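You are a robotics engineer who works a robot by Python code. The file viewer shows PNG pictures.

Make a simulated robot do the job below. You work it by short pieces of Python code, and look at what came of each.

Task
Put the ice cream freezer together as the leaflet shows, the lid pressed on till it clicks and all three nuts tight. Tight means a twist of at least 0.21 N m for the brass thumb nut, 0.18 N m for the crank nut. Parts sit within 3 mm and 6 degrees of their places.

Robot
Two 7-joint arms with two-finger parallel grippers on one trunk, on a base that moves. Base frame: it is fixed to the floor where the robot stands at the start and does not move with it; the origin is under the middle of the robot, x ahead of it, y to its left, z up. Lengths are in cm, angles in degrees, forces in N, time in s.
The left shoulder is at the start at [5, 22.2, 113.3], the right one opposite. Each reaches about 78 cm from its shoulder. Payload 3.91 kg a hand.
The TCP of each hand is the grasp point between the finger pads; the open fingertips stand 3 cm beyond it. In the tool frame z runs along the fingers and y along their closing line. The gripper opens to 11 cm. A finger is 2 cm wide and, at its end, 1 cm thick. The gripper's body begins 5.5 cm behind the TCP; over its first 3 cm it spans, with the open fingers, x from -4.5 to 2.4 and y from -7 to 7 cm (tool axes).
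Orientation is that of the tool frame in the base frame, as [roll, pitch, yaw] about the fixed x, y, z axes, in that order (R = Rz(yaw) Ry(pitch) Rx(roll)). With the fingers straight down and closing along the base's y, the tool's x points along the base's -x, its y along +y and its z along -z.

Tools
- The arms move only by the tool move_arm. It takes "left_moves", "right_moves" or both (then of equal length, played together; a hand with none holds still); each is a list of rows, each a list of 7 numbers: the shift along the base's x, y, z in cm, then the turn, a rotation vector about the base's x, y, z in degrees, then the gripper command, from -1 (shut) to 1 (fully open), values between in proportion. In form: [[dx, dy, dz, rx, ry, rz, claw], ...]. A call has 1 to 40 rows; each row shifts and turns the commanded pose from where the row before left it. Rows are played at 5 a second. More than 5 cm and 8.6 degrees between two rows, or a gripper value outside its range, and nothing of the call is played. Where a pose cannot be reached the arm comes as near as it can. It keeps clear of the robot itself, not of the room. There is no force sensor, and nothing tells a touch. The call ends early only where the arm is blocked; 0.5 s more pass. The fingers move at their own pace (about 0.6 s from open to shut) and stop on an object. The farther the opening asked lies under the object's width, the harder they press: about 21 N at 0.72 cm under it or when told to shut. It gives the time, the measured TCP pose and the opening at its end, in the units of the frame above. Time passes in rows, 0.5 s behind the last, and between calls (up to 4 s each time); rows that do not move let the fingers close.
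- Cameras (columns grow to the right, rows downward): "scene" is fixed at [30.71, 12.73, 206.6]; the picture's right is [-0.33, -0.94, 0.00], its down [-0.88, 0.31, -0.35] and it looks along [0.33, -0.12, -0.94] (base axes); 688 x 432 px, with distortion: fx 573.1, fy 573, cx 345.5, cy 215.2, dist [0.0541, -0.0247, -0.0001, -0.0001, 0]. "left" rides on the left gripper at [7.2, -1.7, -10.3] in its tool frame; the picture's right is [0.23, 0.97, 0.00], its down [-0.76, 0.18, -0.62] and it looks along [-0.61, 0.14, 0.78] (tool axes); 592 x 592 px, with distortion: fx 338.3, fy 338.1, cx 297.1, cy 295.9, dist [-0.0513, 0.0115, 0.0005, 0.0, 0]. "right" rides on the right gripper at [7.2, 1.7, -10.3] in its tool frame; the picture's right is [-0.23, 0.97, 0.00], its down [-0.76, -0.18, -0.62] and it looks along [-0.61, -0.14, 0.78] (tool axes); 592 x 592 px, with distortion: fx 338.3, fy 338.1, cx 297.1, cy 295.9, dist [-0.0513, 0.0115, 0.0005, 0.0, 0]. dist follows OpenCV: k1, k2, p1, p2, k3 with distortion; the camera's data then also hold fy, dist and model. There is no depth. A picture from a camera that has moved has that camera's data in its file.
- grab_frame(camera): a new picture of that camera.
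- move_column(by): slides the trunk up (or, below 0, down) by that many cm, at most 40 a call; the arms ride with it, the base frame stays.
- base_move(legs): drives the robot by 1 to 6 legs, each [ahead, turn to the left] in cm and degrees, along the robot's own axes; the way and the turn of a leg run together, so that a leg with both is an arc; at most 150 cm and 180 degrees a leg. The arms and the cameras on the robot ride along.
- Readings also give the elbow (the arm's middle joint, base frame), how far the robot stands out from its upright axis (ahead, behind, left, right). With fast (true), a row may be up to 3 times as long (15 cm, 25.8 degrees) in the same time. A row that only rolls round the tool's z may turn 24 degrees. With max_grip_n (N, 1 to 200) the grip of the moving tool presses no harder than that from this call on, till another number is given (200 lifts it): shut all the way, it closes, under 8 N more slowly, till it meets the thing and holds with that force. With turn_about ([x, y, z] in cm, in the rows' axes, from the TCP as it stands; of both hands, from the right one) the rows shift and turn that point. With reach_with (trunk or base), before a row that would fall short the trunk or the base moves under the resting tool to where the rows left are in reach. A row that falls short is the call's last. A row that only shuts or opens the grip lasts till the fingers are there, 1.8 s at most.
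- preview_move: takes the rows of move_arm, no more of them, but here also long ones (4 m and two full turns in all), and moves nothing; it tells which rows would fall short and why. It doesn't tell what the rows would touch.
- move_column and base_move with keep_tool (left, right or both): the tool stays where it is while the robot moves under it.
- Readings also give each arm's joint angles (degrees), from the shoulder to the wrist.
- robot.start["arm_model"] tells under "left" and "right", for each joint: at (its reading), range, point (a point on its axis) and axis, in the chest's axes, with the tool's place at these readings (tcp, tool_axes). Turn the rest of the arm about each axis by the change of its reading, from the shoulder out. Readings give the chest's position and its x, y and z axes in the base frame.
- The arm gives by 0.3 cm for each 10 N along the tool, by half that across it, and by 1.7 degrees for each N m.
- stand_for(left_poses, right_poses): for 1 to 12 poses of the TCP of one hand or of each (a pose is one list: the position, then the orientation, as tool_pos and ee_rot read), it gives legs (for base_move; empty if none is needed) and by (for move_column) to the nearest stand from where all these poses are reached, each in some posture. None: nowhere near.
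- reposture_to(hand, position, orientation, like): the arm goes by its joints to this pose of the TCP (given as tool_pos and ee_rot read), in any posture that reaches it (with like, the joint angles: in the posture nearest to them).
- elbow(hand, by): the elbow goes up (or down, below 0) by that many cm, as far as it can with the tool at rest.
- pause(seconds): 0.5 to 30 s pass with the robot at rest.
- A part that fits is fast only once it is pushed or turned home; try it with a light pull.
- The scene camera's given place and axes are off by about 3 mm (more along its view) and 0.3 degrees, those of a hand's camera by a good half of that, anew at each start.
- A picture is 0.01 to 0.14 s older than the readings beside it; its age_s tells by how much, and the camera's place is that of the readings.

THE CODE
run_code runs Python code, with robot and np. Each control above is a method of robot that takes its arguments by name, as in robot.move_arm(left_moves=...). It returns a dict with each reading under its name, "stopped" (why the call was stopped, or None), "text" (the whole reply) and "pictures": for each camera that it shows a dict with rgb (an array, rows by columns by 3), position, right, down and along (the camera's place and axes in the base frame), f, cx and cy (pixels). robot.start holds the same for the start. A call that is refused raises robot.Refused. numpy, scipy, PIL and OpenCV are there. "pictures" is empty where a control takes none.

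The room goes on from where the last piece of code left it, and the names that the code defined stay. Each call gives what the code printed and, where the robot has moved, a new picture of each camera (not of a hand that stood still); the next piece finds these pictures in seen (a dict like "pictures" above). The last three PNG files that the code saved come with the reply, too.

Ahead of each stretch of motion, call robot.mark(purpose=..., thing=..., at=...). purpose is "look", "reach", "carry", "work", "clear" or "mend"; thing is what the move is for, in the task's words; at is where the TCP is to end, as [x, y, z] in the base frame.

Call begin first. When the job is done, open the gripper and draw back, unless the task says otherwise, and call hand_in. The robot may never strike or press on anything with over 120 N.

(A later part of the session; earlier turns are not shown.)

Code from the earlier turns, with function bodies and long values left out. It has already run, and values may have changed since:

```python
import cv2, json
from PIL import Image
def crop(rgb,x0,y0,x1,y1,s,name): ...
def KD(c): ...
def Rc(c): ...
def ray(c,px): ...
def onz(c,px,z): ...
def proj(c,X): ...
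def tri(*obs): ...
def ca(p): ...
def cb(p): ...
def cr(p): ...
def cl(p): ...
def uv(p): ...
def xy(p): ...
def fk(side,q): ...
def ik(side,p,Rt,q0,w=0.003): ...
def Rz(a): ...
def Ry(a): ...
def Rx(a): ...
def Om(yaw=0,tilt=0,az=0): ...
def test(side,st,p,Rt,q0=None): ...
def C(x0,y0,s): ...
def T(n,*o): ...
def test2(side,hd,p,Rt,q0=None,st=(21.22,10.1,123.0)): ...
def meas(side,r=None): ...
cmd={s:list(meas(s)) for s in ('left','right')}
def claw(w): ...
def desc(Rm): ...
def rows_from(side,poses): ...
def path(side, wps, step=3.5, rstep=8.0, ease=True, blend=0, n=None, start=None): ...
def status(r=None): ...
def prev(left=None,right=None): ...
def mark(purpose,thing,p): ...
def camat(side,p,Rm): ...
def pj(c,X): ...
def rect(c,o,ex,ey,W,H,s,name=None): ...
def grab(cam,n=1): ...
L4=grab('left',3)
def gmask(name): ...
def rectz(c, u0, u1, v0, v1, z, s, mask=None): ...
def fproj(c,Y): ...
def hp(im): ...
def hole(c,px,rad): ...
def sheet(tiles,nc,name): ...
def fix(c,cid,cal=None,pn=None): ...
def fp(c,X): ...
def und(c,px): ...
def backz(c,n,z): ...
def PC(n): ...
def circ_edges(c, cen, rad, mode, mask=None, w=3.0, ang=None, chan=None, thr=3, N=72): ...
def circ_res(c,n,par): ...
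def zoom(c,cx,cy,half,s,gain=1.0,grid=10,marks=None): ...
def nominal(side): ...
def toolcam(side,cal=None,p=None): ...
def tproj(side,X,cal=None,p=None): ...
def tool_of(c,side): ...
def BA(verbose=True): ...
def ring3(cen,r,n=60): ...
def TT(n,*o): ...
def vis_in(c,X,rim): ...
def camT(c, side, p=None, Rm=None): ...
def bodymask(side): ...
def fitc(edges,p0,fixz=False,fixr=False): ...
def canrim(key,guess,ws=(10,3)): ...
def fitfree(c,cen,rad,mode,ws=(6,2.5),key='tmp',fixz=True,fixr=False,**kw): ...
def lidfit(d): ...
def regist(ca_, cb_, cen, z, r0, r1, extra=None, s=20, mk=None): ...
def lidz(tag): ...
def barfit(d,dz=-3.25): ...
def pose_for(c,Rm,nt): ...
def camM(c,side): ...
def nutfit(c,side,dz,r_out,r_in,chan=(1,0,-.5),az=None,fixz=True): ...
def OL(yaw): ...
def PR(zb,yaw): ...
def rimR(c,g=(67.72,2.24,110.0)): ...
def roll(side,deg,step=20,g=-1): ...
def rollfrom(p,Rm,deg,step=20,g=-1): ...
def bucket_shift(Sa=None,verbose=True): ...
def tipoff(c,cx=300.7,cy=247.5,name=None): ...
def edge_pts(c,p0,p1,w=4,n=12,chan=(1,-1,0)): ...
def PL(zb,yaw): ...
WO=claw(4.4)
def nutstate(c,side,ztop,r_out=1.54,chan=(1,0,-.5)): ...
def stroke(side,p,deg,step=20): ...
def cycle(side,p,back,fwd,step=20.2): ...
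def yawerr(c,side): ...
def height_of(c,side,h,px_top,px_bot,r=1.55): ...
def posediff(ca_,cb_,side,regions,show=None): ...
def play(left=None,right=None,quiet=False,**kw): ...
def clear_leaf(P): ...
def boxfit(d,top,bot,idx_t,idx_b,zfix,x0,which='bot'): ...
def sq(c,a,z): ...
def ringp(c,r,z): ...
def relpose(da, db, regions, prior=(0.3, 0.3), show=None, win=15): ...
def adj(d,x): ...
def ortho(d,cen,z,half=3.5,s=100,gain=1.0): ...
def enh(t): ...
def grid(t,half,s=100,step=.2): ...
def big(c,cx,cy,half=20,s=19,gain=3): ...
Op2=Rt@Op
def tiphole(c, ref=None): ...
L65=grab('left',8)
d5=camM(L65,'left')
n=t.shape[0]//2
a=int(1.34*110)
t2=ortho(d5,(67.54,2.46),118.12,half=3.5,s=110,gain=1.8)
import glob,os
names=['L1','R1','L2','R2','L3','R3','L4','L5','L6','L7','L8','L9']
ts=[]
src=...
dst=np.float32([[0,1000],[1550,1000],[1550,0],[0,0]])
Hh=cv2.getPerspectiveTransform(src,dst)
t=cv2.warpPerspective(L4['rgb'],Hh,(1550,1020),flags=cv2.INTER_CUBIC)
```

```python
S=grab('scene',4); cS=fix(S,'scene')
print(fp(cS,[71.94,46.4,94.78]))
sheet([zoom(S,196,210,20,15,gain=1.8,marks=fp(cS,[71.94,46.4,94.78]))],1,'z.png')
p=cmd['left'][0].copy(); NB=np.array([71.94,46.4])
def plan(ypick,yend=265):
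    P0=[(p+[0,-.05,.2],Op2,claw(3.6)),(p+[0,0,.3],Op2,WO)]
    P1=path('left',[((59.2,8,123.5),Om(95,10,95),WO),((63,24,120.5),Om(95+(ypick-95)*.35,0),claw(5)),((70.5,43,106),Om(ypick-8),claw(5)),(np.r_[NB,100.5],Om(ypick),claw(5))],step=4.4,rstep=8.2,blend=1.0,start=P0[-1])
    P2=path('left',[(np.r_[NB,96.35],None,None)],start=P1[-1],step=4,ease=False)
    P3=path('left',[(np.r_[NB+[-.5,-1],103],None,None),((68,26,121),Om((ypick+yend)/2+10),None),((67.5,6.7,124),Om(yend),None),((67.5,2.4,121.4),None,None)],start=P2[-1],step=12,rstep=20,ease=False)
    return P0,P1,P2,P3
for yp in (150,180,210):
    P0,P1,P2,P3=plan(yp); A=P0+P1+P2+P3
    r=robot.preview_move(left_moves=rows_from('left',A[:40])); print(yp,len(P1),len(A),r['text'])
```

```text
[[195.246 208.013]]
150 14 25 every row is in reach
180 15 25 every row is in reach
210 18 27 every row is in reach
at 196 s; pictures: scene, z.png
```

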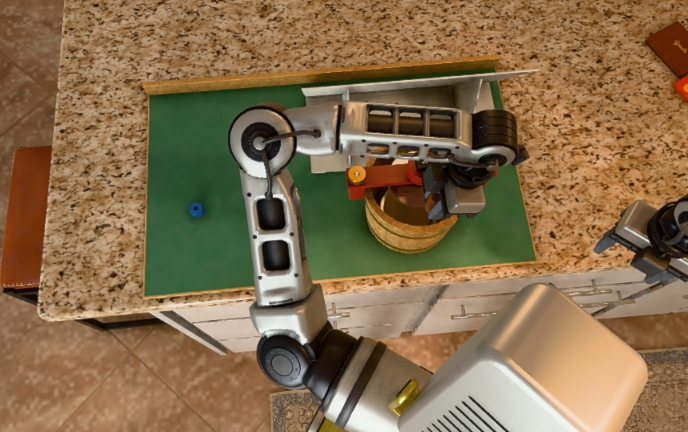

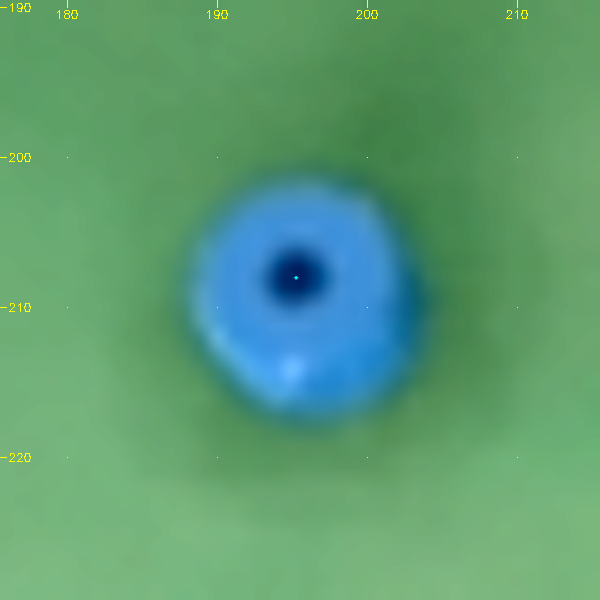

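```python
P0,P1,P2,P3=plan(180)
mark('clear','crank',(59.2,8,123.5))
r=play(left=P0,quiet=True); L66=grab('left',3); print(r['left_gripper_opening'] if 'left_gripper_opening' in r else [k for k in r if 'open' in k or 'grip' in k])
Image.fromarray(cv2.resize(L66['rgb'][60:340,20:420],None,fx=3.5,fy=3.5,interpolation=cv2.INTER_CUBIC)).save('z2.png')
mark('reach','crank nut',np.r_[NB,96.35])
r=play(left=P1)
L67=grab('left',5)
d=camT(L67,'left'); q=fp(d,np.r_[NB,94.78])[0]; print(q)
sheet([zoom(L67,q[0],q[1],50,9,gain=1.5,marks=q)],1,'z.png')
```

```text
['left_grip_width', 'right_grip_width']
left p [ 71.909  46.554 100.51 ] ori (-179.8, 0.4, -135.0) w 4.95 err [-0.031  0.154  0.01 ] [-0.3  0.3  0.2] q [39.9, 118.8, -71.8, 101.4, -71.0, 59.9, 16.5]
right p [ 46.054 -23.833 126.04 ] ori (139.8, 0.3, 31.0) w 6.91 err [0.054 0.167 0.04 ] [ 0.2 -0.3 -0.2] q [130.5, 35.1, -101.3, 97.1, -55.9, 98.4, 66.6]
t 200.9 chest [ 21.244  10.059 123.33 ] stopped None
[297.325 207.122]
at 201 s; pictures: scene, left, z2.png, z.png
```

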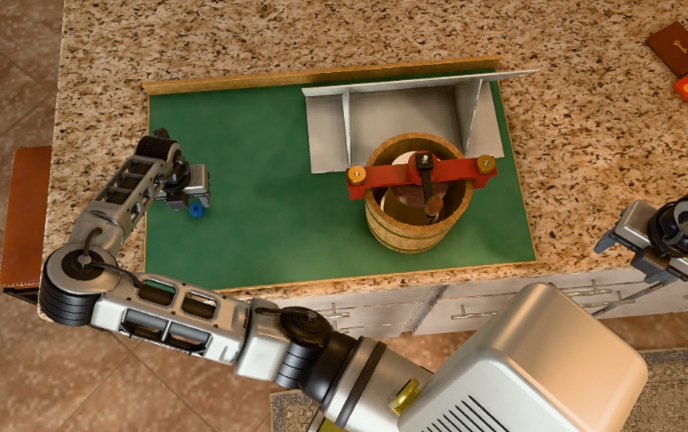

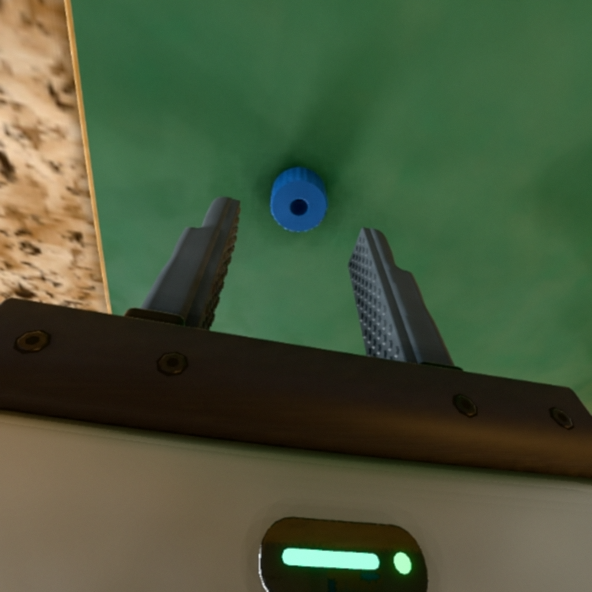

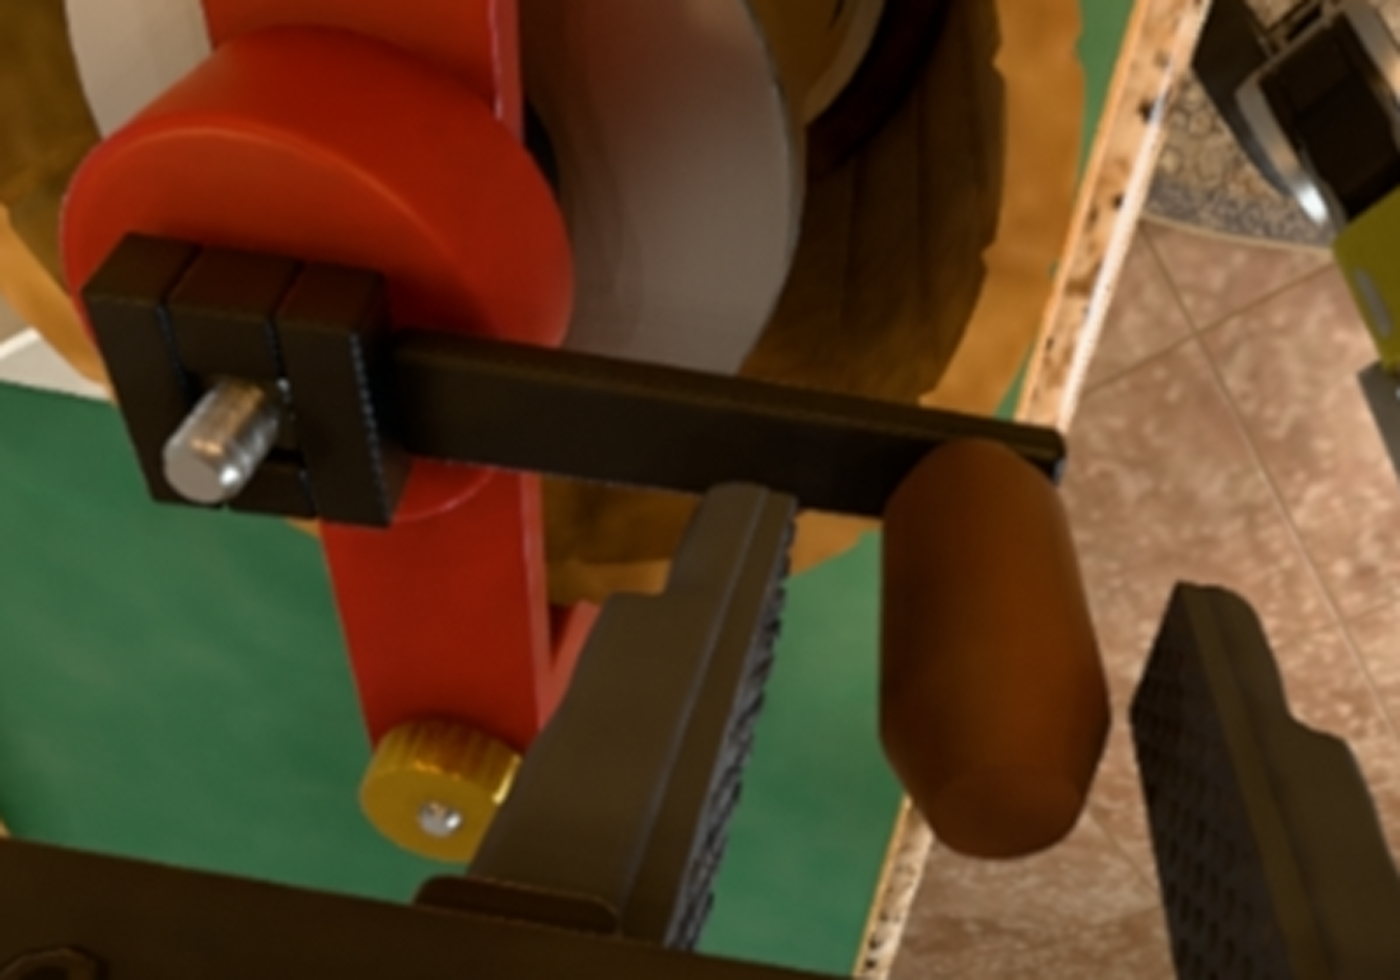

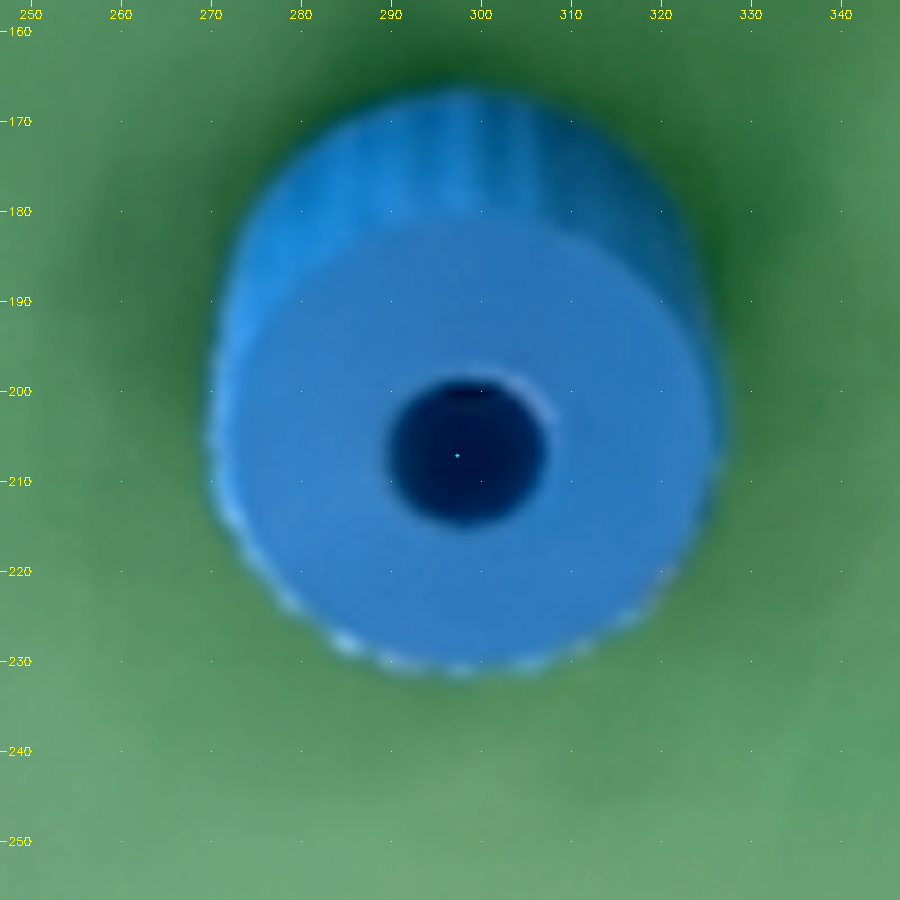

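```python
d=camT(L67,'left'); ca_=uv(d['position'])-cmd['left'][0]; az=np.degrees(np.arctan2(ca_[1],ca_[0]))
h,e2,_=fitfree(d,np.r_[NB,94.7],.45,1,chan=(0,.3,.7),ws=(6,2),thr=2); print('hole',h,e2)
o,e,_=fitfree(d,h[:3],1.48,-1,chan=(0,-.7,1),ws=(4,2),ang=az+np.linspace(100,260,40)); print('outer',o,e)
b,e,_=fitfree(d,np.r_[h[:2],93.05],o[3],-1,chan=(0,-.7,1),ws=(5,2),ang=az+np.linspace(-65,65,30),fixr=True); print('foot',b,e)
slope=np.hypot(*(uv(d['position'])-h[:3])[:2])/(uv(d['position'])[2]-94.7)
print('height',1.65+((b[:2]-h[:2])@ca_[:2]/np.linalg.norm(ca_[:2]))/slope)
dm=camM(L67,'left'); print(backz(dm,und(dm,[(298.4,206.8)]),94.7))
```

```text
hole [71.924 46.349 94.7    0.418] 0.07
outer [71.956 46.366 94.7    1.359] 0.17
foot [71.979 46.362 93.05   1.359] 0.11
height 1.7793744776154563
[[71.868 46.468 94.7  ]]
at 201 s; pictures: none, as the robot has not moved
```

```python
g=np.array([71.95,46.38,96.35])
P=path('left',[(g,Om(180),claw(4.0))],step=1.8)+[(g,Om(180),-1)]
r=play(left=P,max_grip_n=200)
L68=grab('left',5)
nt=nutfit(L68,'left',-1.55,1.38,.42,chan=(0,.3,.7))
d=camT(L68,'left'); q=fp(d,np.r_[g[:2],94.8])[0]
sheet([zoom(L68,q[0],q[1],90,6,gain=1.5,marks=q)],1,'z.png')
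```

```text
left p [71.981 46.314 96.37 ] ori (-179.8, 0.5, -127.0) w 2.69 err [ 0.031 -0.066  0.02 ] [-0.4  0.3  0.2] q [38.1, 114.6, -75.8, 100.0, -73.1, 53.9, 17.6]
right p [ 46.056 -23.843 126.03 ] ori (139.8, 0.3, 31.0) w 6.91 err [0.056 0.157 0.03 ] [ 0.2 -0.3 -0.2] q [130.5, 35.1, -101.3, 97.1, -55.9, 98.4, 66.6]
t 202.5 chest [ 21.246  10.049 123.33 ] stopped None
left hole [71.896 46.387 94.8    0.42 ] 0.06 outer [71.958 46.382 94.8    1.381] 0.27 in tool [-0.054 -0.007  1.55 ]
at 203 s; pictures: scene, left, z.png
```

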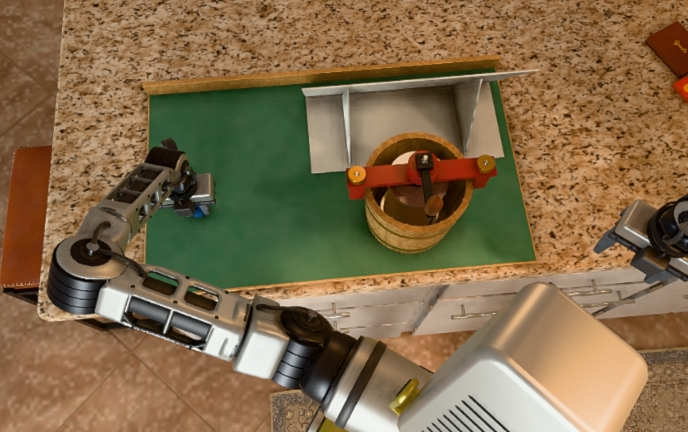

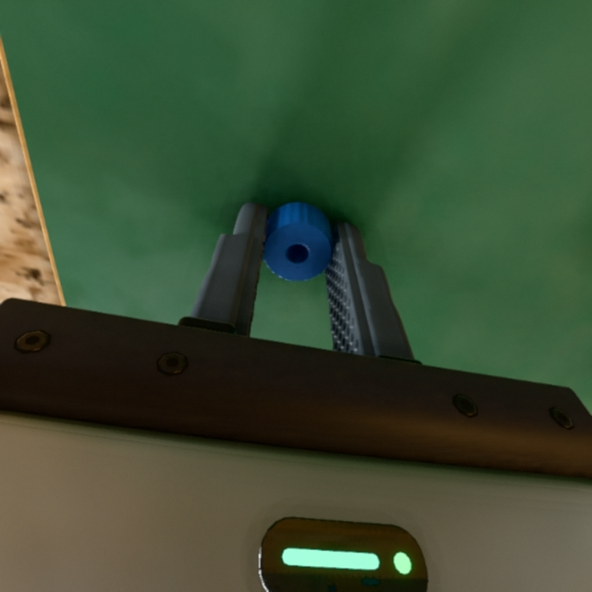

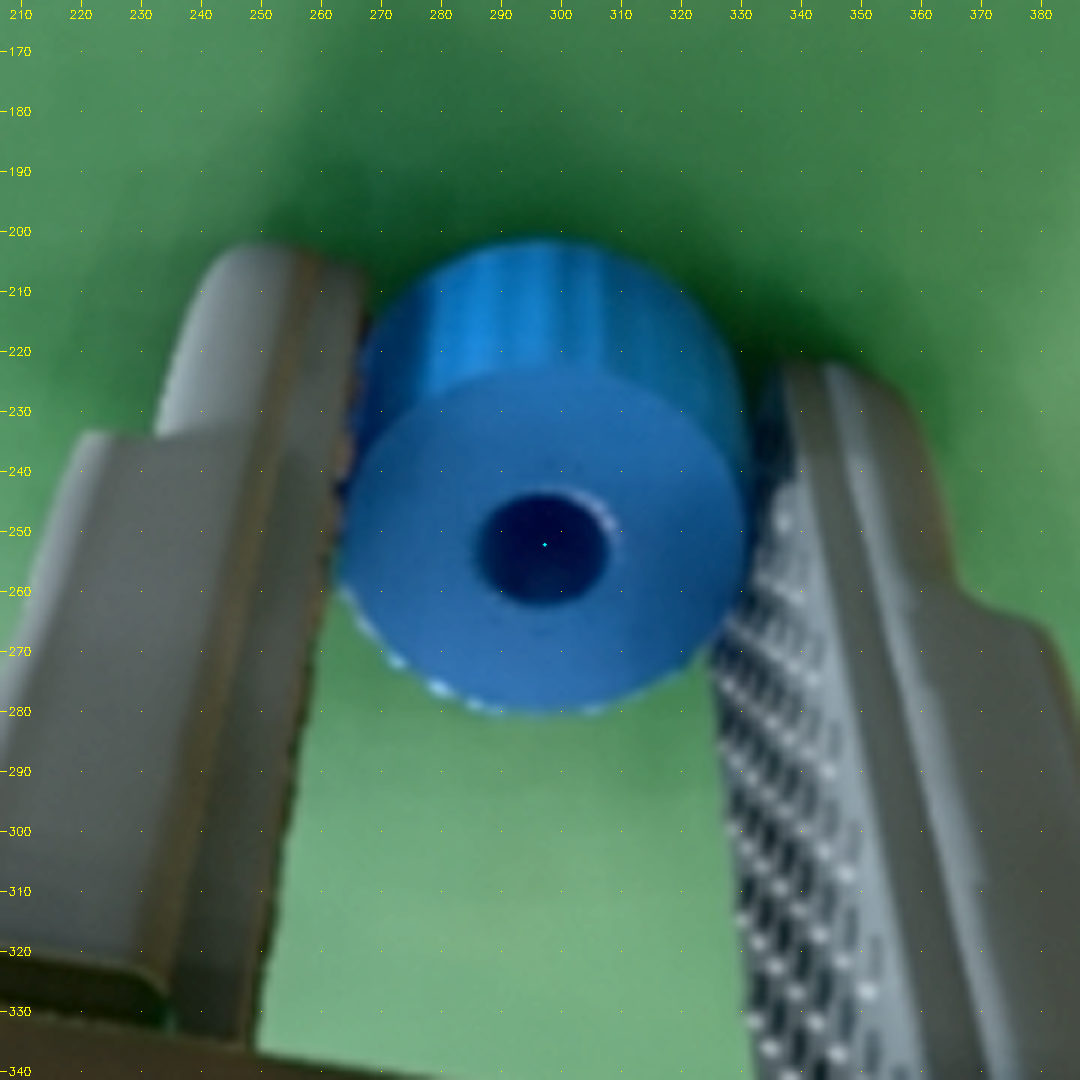

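```python
P=path('left',[((71.7,45.6,102),Om(187),None),((68.6,25,120),Om(232),None),((67.6,16,123.6),Om(250),None),((67.2,6.8,123.4),Om(265),None)],step=4.4,rstep=8.2,blend=1.2)
r=robot.preview_move(left_moves=rows_from('left',P)); print(len(P),r['text'])
if 'every row' in r['text']:
    mark('carry','crank nut',(67.55,2.45,121.9))
    r=play(left=P)
    L69=grab('left',6)
    nt=nutfit(L69,'left',-1.55,1.38,.42,chan=(0,.3,.7))
    d=camT(L69,'left'); q=fp(d,[67.55,2.45,119.6])[0]; print(q)
    sheet([zoom(L69,q[0],q[1]-20,70,9,gain=1.5,marks=q)],1,'z.png')
```

```text
14 every row is in reach
left p [ 67.386   6.568 123.41 ] ori (-94.7, 0.2, -31.0) w 2.69 err [ 0.186 -0.232  0.01 ] [-0.1 -0.2  0.3] q [-22.7, 142.0, 36.3, 103.0, -44.0, 81.9, 156.9]
right p [ 46.066 -23.84  126.02 ] ori (139.8, 0.3, 31.0) w 6.91 err [0.066 0.16  0.02 ] [ 0.2 -0.3 -0.2] q [130.5, 35.1, -101.3, 97.1, -55.8, 98.4, 66.6]
t 205.9 chest [ 21.258  10.042 123.31 ] stopped None
left hole [ 67.191   6.775 121.85    0.418] 0.16 outer [ 67.177   6.781 121.85    1.332] 0.32 in tool [-0.026 -0.007  1.55 ]
[292.27  302.411]
at 206 s; pictures: scene, left, z.png
```

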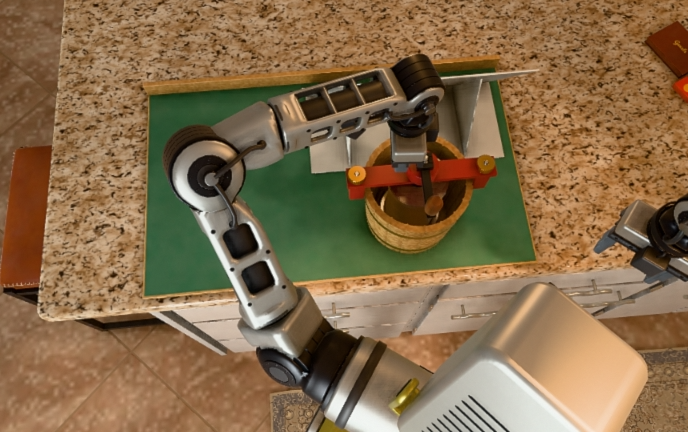

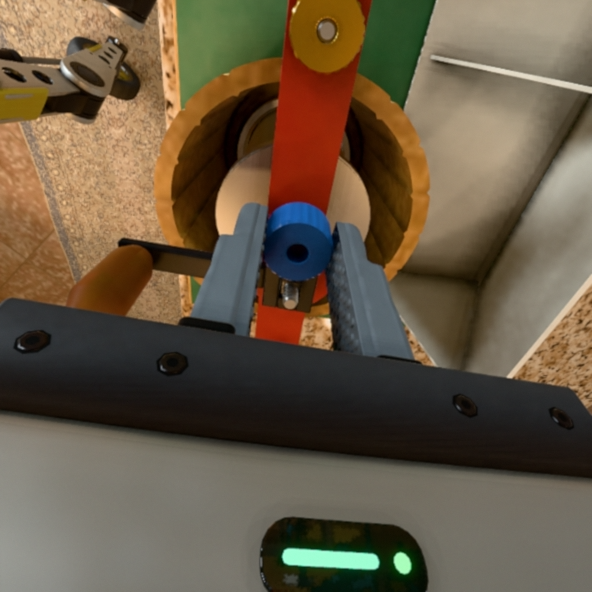

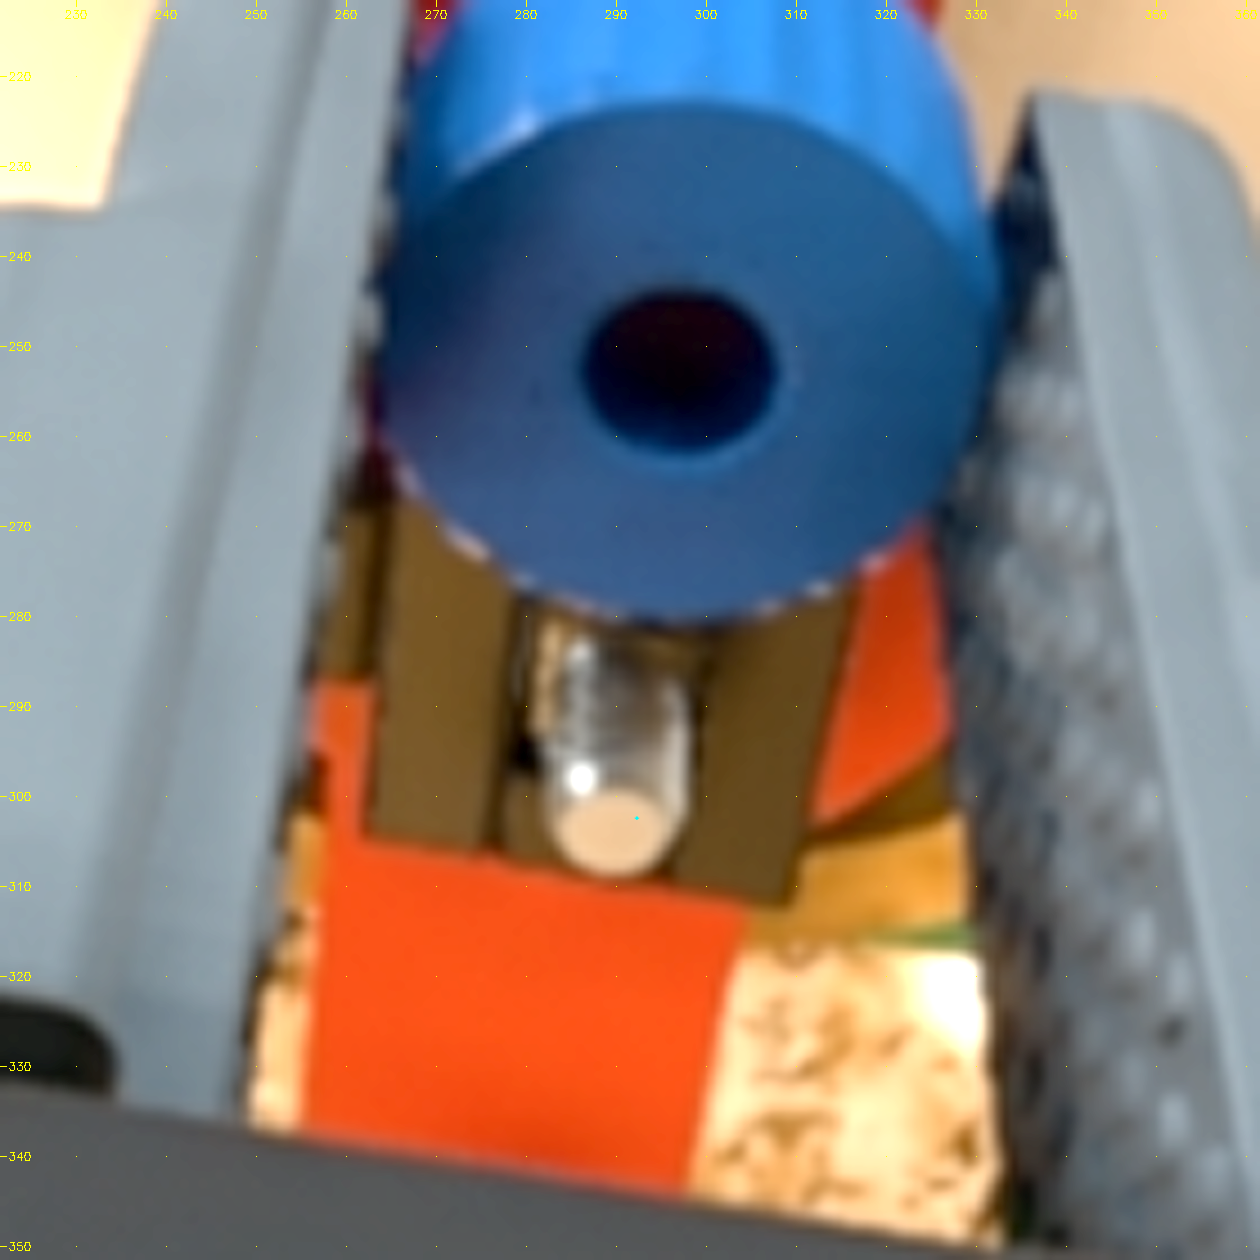

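```python
d=camM(L69,'left'); pm,Rmm=meas('left')
for z in (119.4,119.5,119.6): print(backz(d,und(d,[(289.7,303.9)]),z))
o,e,_=fitfree(d,[67.4,13.7,115.25],1.54,-1,chan=(0,1,-.5),ws=(8,2),ang=np.linspace(170,370,50)); print('brass',o,e)
t,e,_=fitfree(d,np.r_[o[:2],115.46],.3,-1,chan=(0,0,1),ws=(4,1.5)); print('left tip',t,e)
print(backz(d,und(d,[(297.0,252.8)]),pm[2]-1.55), pm)
hb=backz(d,und(d,[(261.7,304.3),(309.3,312.3),(316.5,278)]),118.12); print(hb)
sheet([zoom(L69,326,36,50,8,gain=1.1)],1,'z.png')
```

```text
[[ 67.674   1.91  119.4  ]]
[[ 67.665   1.994 119.5  ]]
[[ 67.655   2.077 119.6  ]]
brass [ 67.624  13.603 115.25    1.584] 0.15
left tip [ 67.624  13.546 115.46    0.308] 0.08
[[ 67.383   6.54  121.86 ]] [ 67.386   6.568 123.41 ]
[[ 66.206   0.582 118.12 ]
 [ 69.017   0.366 118.12 ]
 [ 68.991   2.861 118.12 ]]
at 206 s; pictures: z.png
```

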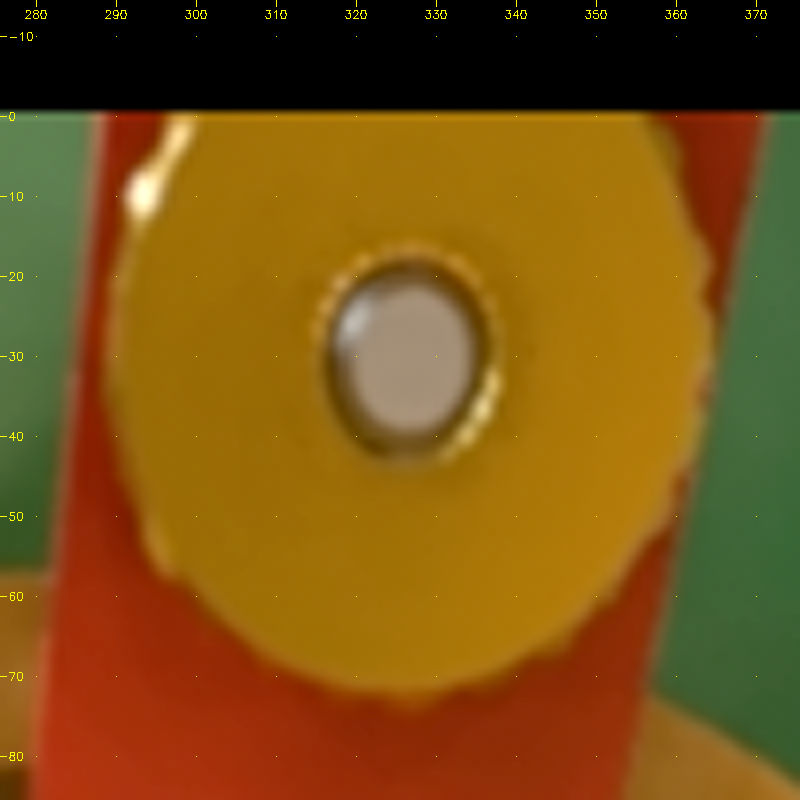

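```python
d69=camM(L69,'left'); pm69=meas('left')[0].copy()
P=path('left',[((67.3,5.8,123.7),None,None),((67.48,2.5,123.7),None,None)],step=1.6,blend=.4)
r=play(left=P)
L70=grab('left',6)
d70=camM(L70,'left')
regsN=[([(100,130),(150,130),(150,230),(90,260),(10,280),(10,150)],0),([(70,100),(150,10),(155,110)],0),([(165,10),(174,10),(182,100),(172,100)],92.8),
       ([(200,85),(275,60),(275,78),(205,105),(172,160),(170,215),(157,215),(160,150)],110),([(360,80),(410,120),(428,180),(425,230),(410,225),(410,170),(395,125),(355,95)],110),([(425,50),(445,50),(445,66),(425,66)],93.3)]
x=relpose(d69,d70,regsN); print('TCP in frame 69:',meas('left')[0]+x[3:]+np.cross(np.radians(x[:3]),meas('left')[0]-uv(d70['position'])))
```

```text
left p [ 67.517   2.37  123.72 ] ori (-95.0, 0.2, -5.0) w 2.69 err [ 0.037 -0.13   0.02 ] [-0.  -0.2 -0. ] q [-31.6, 145.6, 45.7, 96.4, -45.8, 84.1, 160.8]
right p [ 46.047 -23.845 126.03 ] ori (139.8, 0.3, 31.0) w 6.91 err [0.047 0.155 0.03 ] [ 0.2 -0.3 -0.2] q [130.5, 35.1, -101.3, 97.1, -55.9, 98.4, 66.6]
t 207.2 chest [ 21.239  10.037 123.33 ] stopped None
z 0 10 [-0.923 -0.949] [0.213 0.171]
z 0 14 [-0.839 -2.16 ] [0.639 0.963]
z 92.8 2 [-0.222  0.719] [0.026 0.023]
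z 110 5 [-0.609  0.147] [0.737 1.397]
z 110 13 [-0.095  1.004] [0.362 0.463]
rot [-0.175 -0.078  0.13 ] shift [-0.038  0.111 -0.079] med 0.29 sd [0.028 0.016 0.033 0.013 0.016 0.022]
TCP in frame 69: [ 67.507   2.453 123.663]
at 207 s; pictures: scene, left
```

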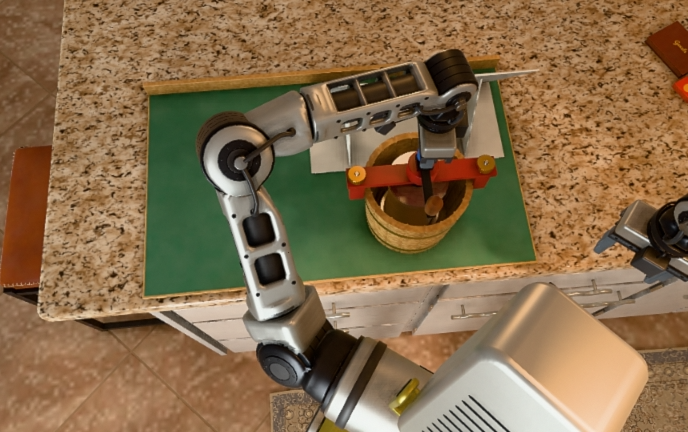

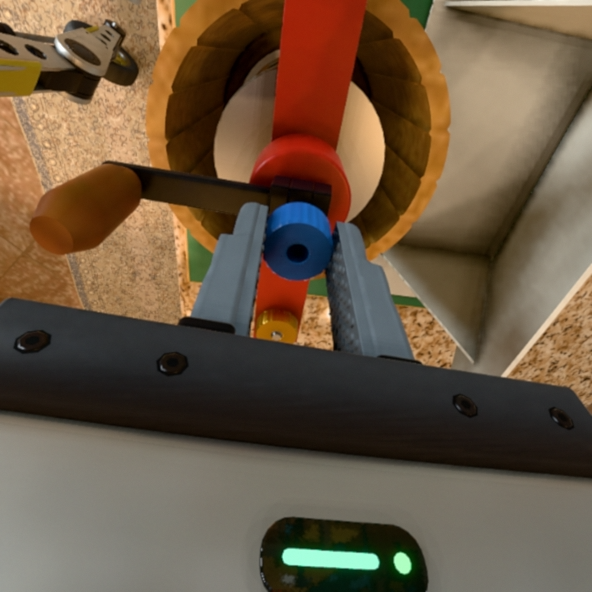

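```python
pm=meas('left')[0]
d=camM(L70,'left'); print(uv(d['position']))
t1=ortho(d,pm[:2],116.83,half=3.5,s=110,gain=1.8); t2=ortho(d,pm[:2],110,half=11,s=35,gain=1.5)
cv2.circle(t1,(385,385),int(2.6*110),(0,255,0),1,cv2.LINE_AA); cv2.circle(t2,(385,385),int(8.73*35),(0,255,0),1,cv2.LINE_AA)
sheet([grid(t1,3.5,110,.5),grid(t2,11,35,2)],2,'z.png')
print('right tip',backz(d,und(d,[(276,335)]),115.46))
Image.fromarray(zoom(L70,277,326,25,14,gain=1.5)).save('z2.png')
```

```text
[ 66.545   9.058 133.32 ]
right tip [[ 67.535  -8.951 115.46 ]]
at 207 s; pictures: z.png, z2.png
```

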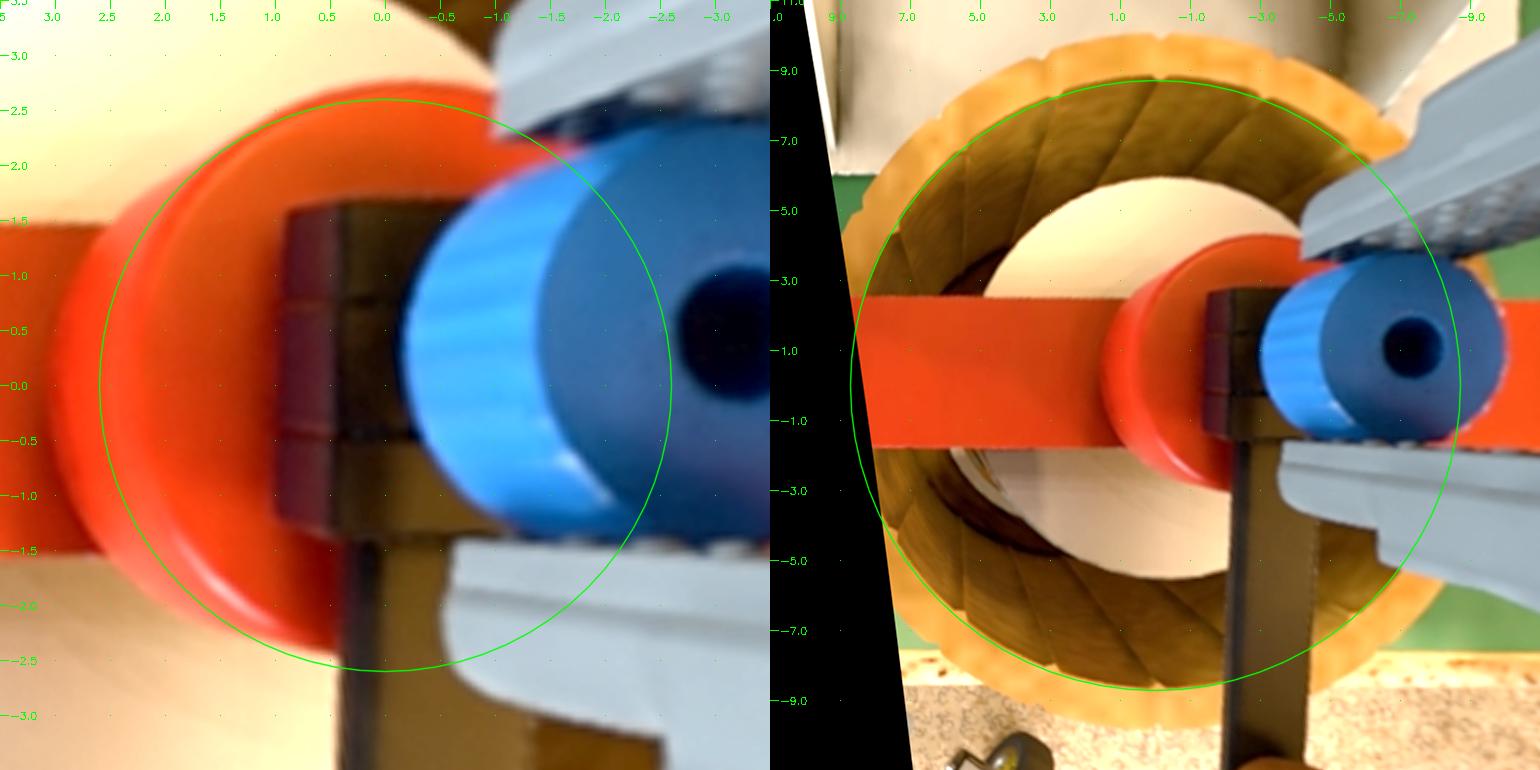

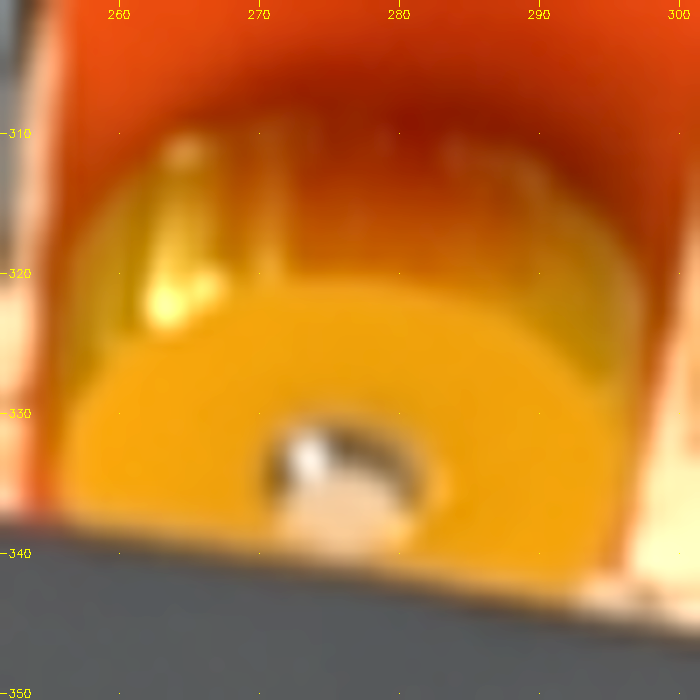

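```python
for nm,d in (('69',d69),('70',camM(L70,'left'))):
    tp=pm69 if nm=='69' else pm
    angs=np.r_[np.linspace(-35,70,40),np.linspace(110,165,20),np.linspace(200,215,6)] if nm=='70' else np.r_[np.linspace(-5,70,35),np.linspace(110,175,30)]
    o,e,_=fitfree(d,[67.6,2.25,110],8.72,1,chan=(.6,.4,0),ws=(6,2.5),ang=angs); print(nm,'rim in',o,e,len(_))
    o,e,_=fitfree(d,[67.6,2.25,110.78],5.4,-1,chan=(0,.4,.6),ws=(8,2.5),ang=np.r_[np.linspace(-10,55,30),np.linspace(125,170,20)] if nm=='70' else np.r_[np.linspace(10,55,30),np.linspace(125,170,20)]); print(nm,'lid',o,e,len(_))
    print(tp,uv(d['position']))
d=camM(L70,'left'); print('right tip',backz(d,und(d,[(275.8,337.8)]),115.46))
o,e,_=fitfree(d,[67.6,2.2,113.93],2.7,1,chan=(1,0,0),ws=(4,2),ang=np.linspace(65,125,20),fixr=True,thr=1); print('housing foot',o,e)
```

```text
69 rim in [ 67.629   2.293 110.      8.745] 0.1 65
69 lid [ 67.689   2.373 110.78    5.513] 0.08 50
[ 67.386   6.568 123.41 ] [ 66.381  13.267 132.998]
70 rim in [ 67.609   2.268 110.      8.768] 0.07 58
70 lid [ 67.678   2.297 110.78    5.533] 0.06 48
[ 67.517   2.37  123.72 ] [ 66.545   9.058 133.32 ]
right tip [[ 67.55   -9.249 115.46 ]]
housing foot [ 67.655   2.376 113.93    2.7  ] 0.33
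at 207 s; pictures: none, as the robot has not moved
```

```python
p=cmd['left'][0]+[.12,-.14,0]; Rn=cmd['left'][1]
P=[(p-[0,0,.1],Rn,-1),(p-[0,0,.35],Rn,-1),(p-[0,0,.7],Rn,-1),(p-[0,0,1.0],Rn,-1),(p-[0,0,1.25],Rn,-1)]
r=play(left=P)
L71=grab('left',6); print(cmd['left'][0])
nt=nutfit(L71,'left',-1.55,1.38,.42,chan=(0,.3,.7))
d=camM(L71,'left')
o,e,_=fitfree(d,[67.6,2.25,110],8.72,1,chan=(.6,.4,0),ws=(6,2.5),ang=np.r_[np.linspace(-35,60,40),np.linspace(120,165,20)]); print('rim',o,e)
sheet([zoom(L70,297,235,70,5,gain=1.6),zoom(L71,297,235,70,5,gain=1.6)],2,'z.png')
```

```text
left p [ 67.614   2.312 122.38 ] ori (-95.0, 0.1, -5.0) w 2.69 err [ 0.014 -0.048 -0.07 ] [-0.  -0.1  0. ] q [-33.3, 145.0, 46.1, 97.4, -47.3, 82.9, 161.6]
right p [ 46.003 -23.836 126.04 ] ori (139.8, 0.3, 31.0) w 6.91 err [0.003 0.164 0.04 ] [ 0.2 -0.3 -0.2] q [130.5, 35.1, -101.3, 97.2, -55.9, 98.3, 66.6]
t 208.6 chest [ 21.193  10.056 123.36 ] stopped None
[ 67.6    2.36 122.45]
left hole [ 67.591   2.333 120.9     0.419] 0.17 outer [ 67.583   2.278 120.9     1.294] 0.25 in tool [-0.027 -0.007  1.55 ]
rim [ 67.543   2.442 110.      8.7  ] 0.06
at 209 s; pictures: scene, left, z.png
```

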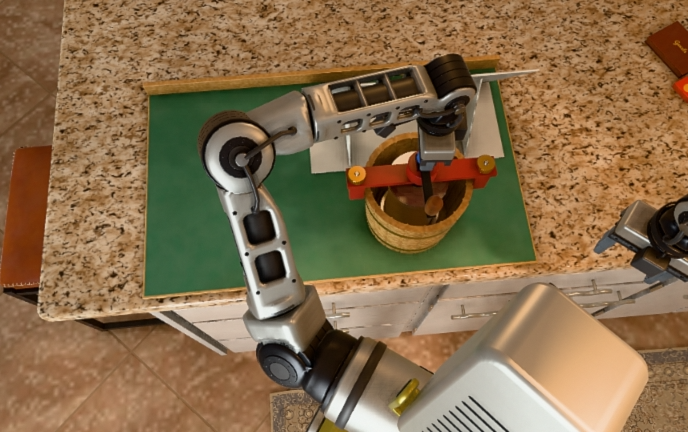

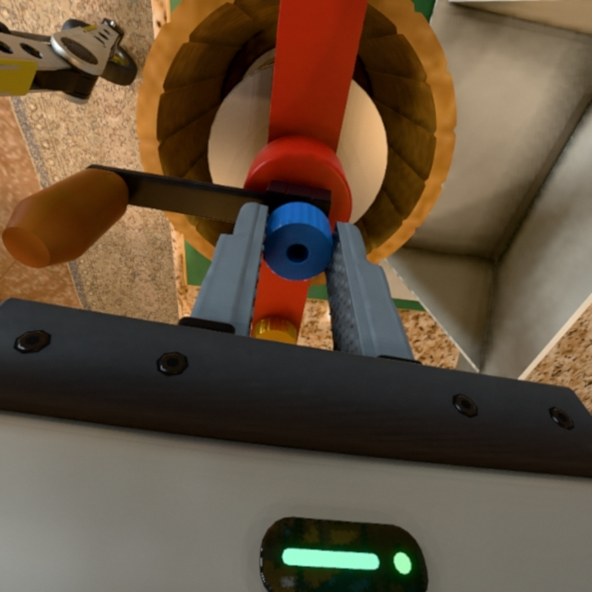

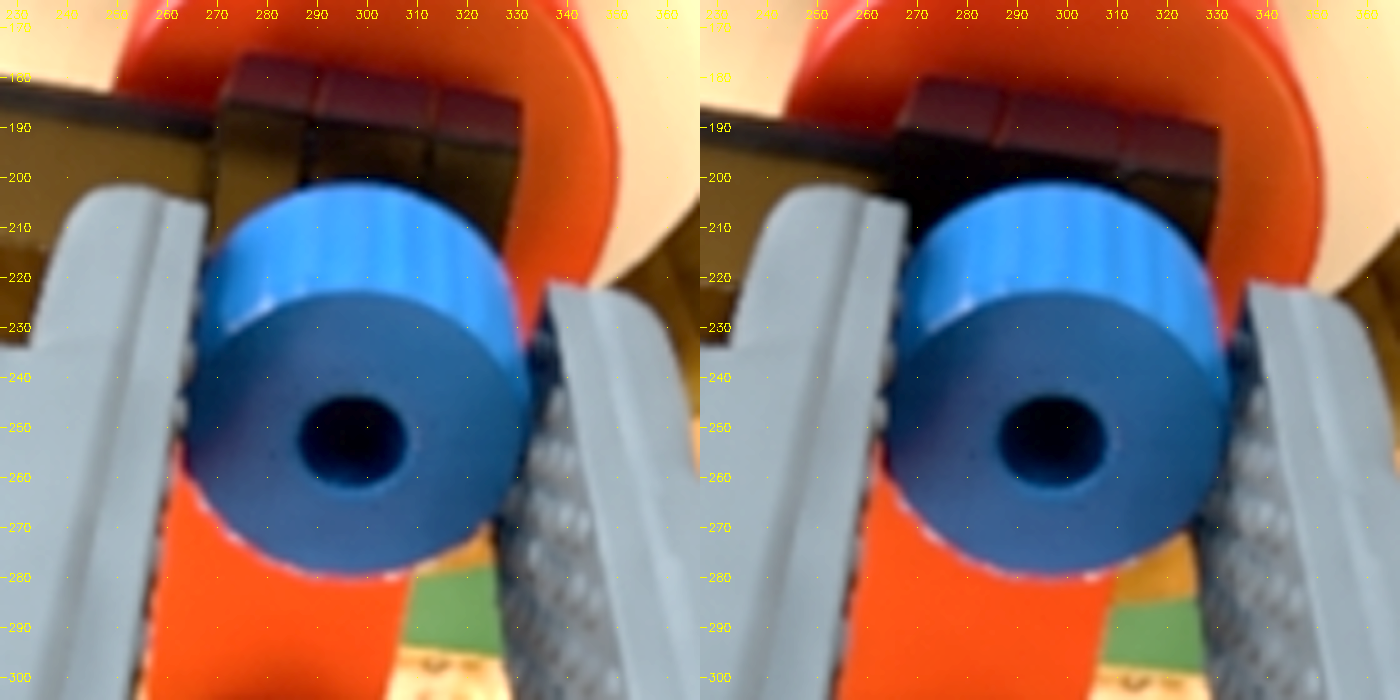

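```python
p=cmd['left'][0]+[0,.05,0]
P=[(p-[0,0,.25],Rn,-1),(p-[0,0,.5],Rn,-1),(p-[0,0,.7],Rn,-1)]
r=play(left=P)
L72=grab('left',6); print(cmd['left'][0])
nt=nutfit(L72,'left',-1.55,1.38,.42,chan=(0,.3,.7))
def rimfit(c,d=None):
    d=d or camT(c,'left'); ca_=uv(d['position'])-cmd['left'][0]; az=np.degrees(np.arctan2(ca_[1],ca_[0]))
    o,e,ed=fitfree(d,[67.6,2.3,110],8.72,1,chan=(.6,.4,0),ws=(7,2.5),ang=az+np.r_[np.linspace(-125,-40,40),np.linspace(25,70,20)])
    H=uv(d['position'])[2]-110; print('rim',o,e,len(ed),'camera higher than commanded by',round(H*(8.74/o[3]-1),2)); return o
rimfit(L72)
sheet([zoom(L71,297,235,70,5,gain=1.6),zoom(L72,297,235,70,5,gain=1.6)],2,'z.png')
```

```text
left p [ 67.505   2.295 122.29 ] ori (-94.9, 0.2, -68.0) w 2.69 err [-0.095 -0.115  0.54 ] [-0.2 -0.1  0.1] q [-33.4, 144.9, 45.9, 97.7, -47.4, 82.4, 161.7]
right p [ 45.974 -23.802 126.06 ] ori (139.8, 0.3, 31.0) w 6.91 err [-0.026  0.198  0.06 ] [ 0.2 -0.3 -0.2] q [130.5, 35.1, -101.3, 97.2, -55.9, 98.3, 66.6]
t 209.4 chest [ 21.222  10.105 123.33 ] stopped None
[ 67.6    2.41 121.75]
left hole [ 67.59    2.386 120.2     0.419] 0.16 outer [ 67.579   2.348 120.2     1.308] 0.23 in tool [-0.024 -0.008  1.55 ]
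rim [ 67.561   2.685 110.      8.523] 0.07 58 camera higher than commanded by 0.54
at 209 s; pictures: scene, z.png
```

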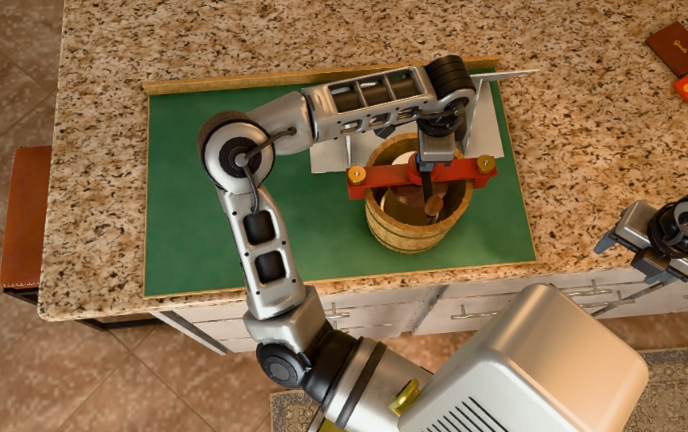

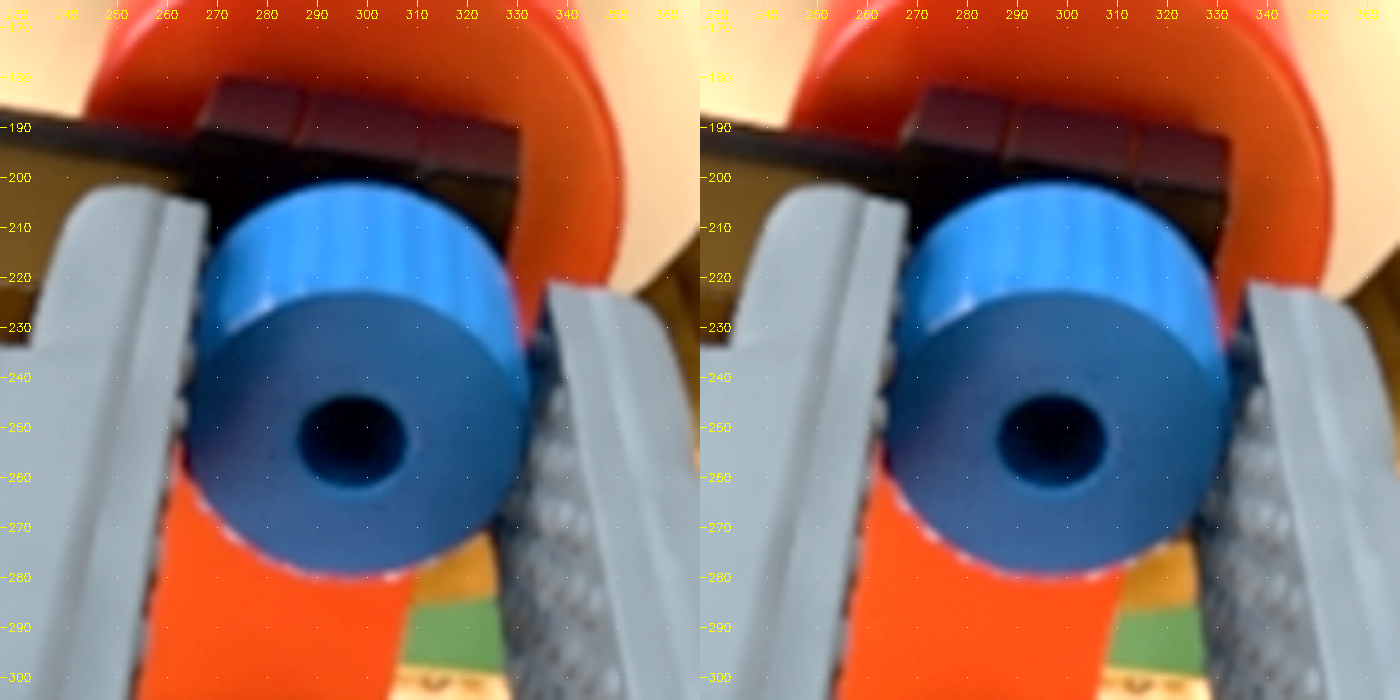

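```python
pN=np.array([67.54,2.37,122.15])
P=[(pN,Rn,-1)]+[(pN-[0,0,.11*(i+1)/16],R_,-1) for i,(_,R_,g_) in enumerate(rollfrom(pN,Rn,-324,20.3))]
r=robot.preview_move(left_moves=rows_from('left',P)); print(len(P),r['text'])
if 'every row' in r['text']:
    mark('work','crank nut',pN-[0,0,.5])
    r=play(left=P,max_grip_n=12)
    L73=grab('left',6); print(cmd['left'][0])
    nt=nutfit(L73,'left',-1.55,1.38,.42,chan=(0,.3,.7))
    sheet([zoom(L72,297,235,70,5,gain=1.6),zoom(L73,297,235,70,5,gain=1.6)],2,'z.png')
```

```text
17 every row is in reach
left p [ 67.558   2.246 122.13 ] ori (-59.2, 0.2, -33.0) w 2.72 err [ 0.018 -0.124  0.09 ] [-0.1 -0.2 -0.2] q [-51.7, 136.3, 72.8, 97.9, -62.0, 96.4, -152.5]
right p [ 46.047 -23.845 126.04 ] ori (139.8, 0.3, 31.0) w 6.91 err [0.047 0.155 0.04 ] [ 0.2 -0.3 -0.2] q [130.6, 35.1, -101.2, 97.0, -55.8, 98.5, 66.5]
t 213.2 chest [ 21.246  10.008 123.16 ] stopped None
[ 67.54   2.37 122.04]
left hole [ 67.551   2.352 120.49    0.419] 0.13 outer [ 67.635   2.279 120.49    1.275] 0.28 in tool [-0.021  0.     1.55 ]
at 213 s; pictures: scene, left, z.png
```

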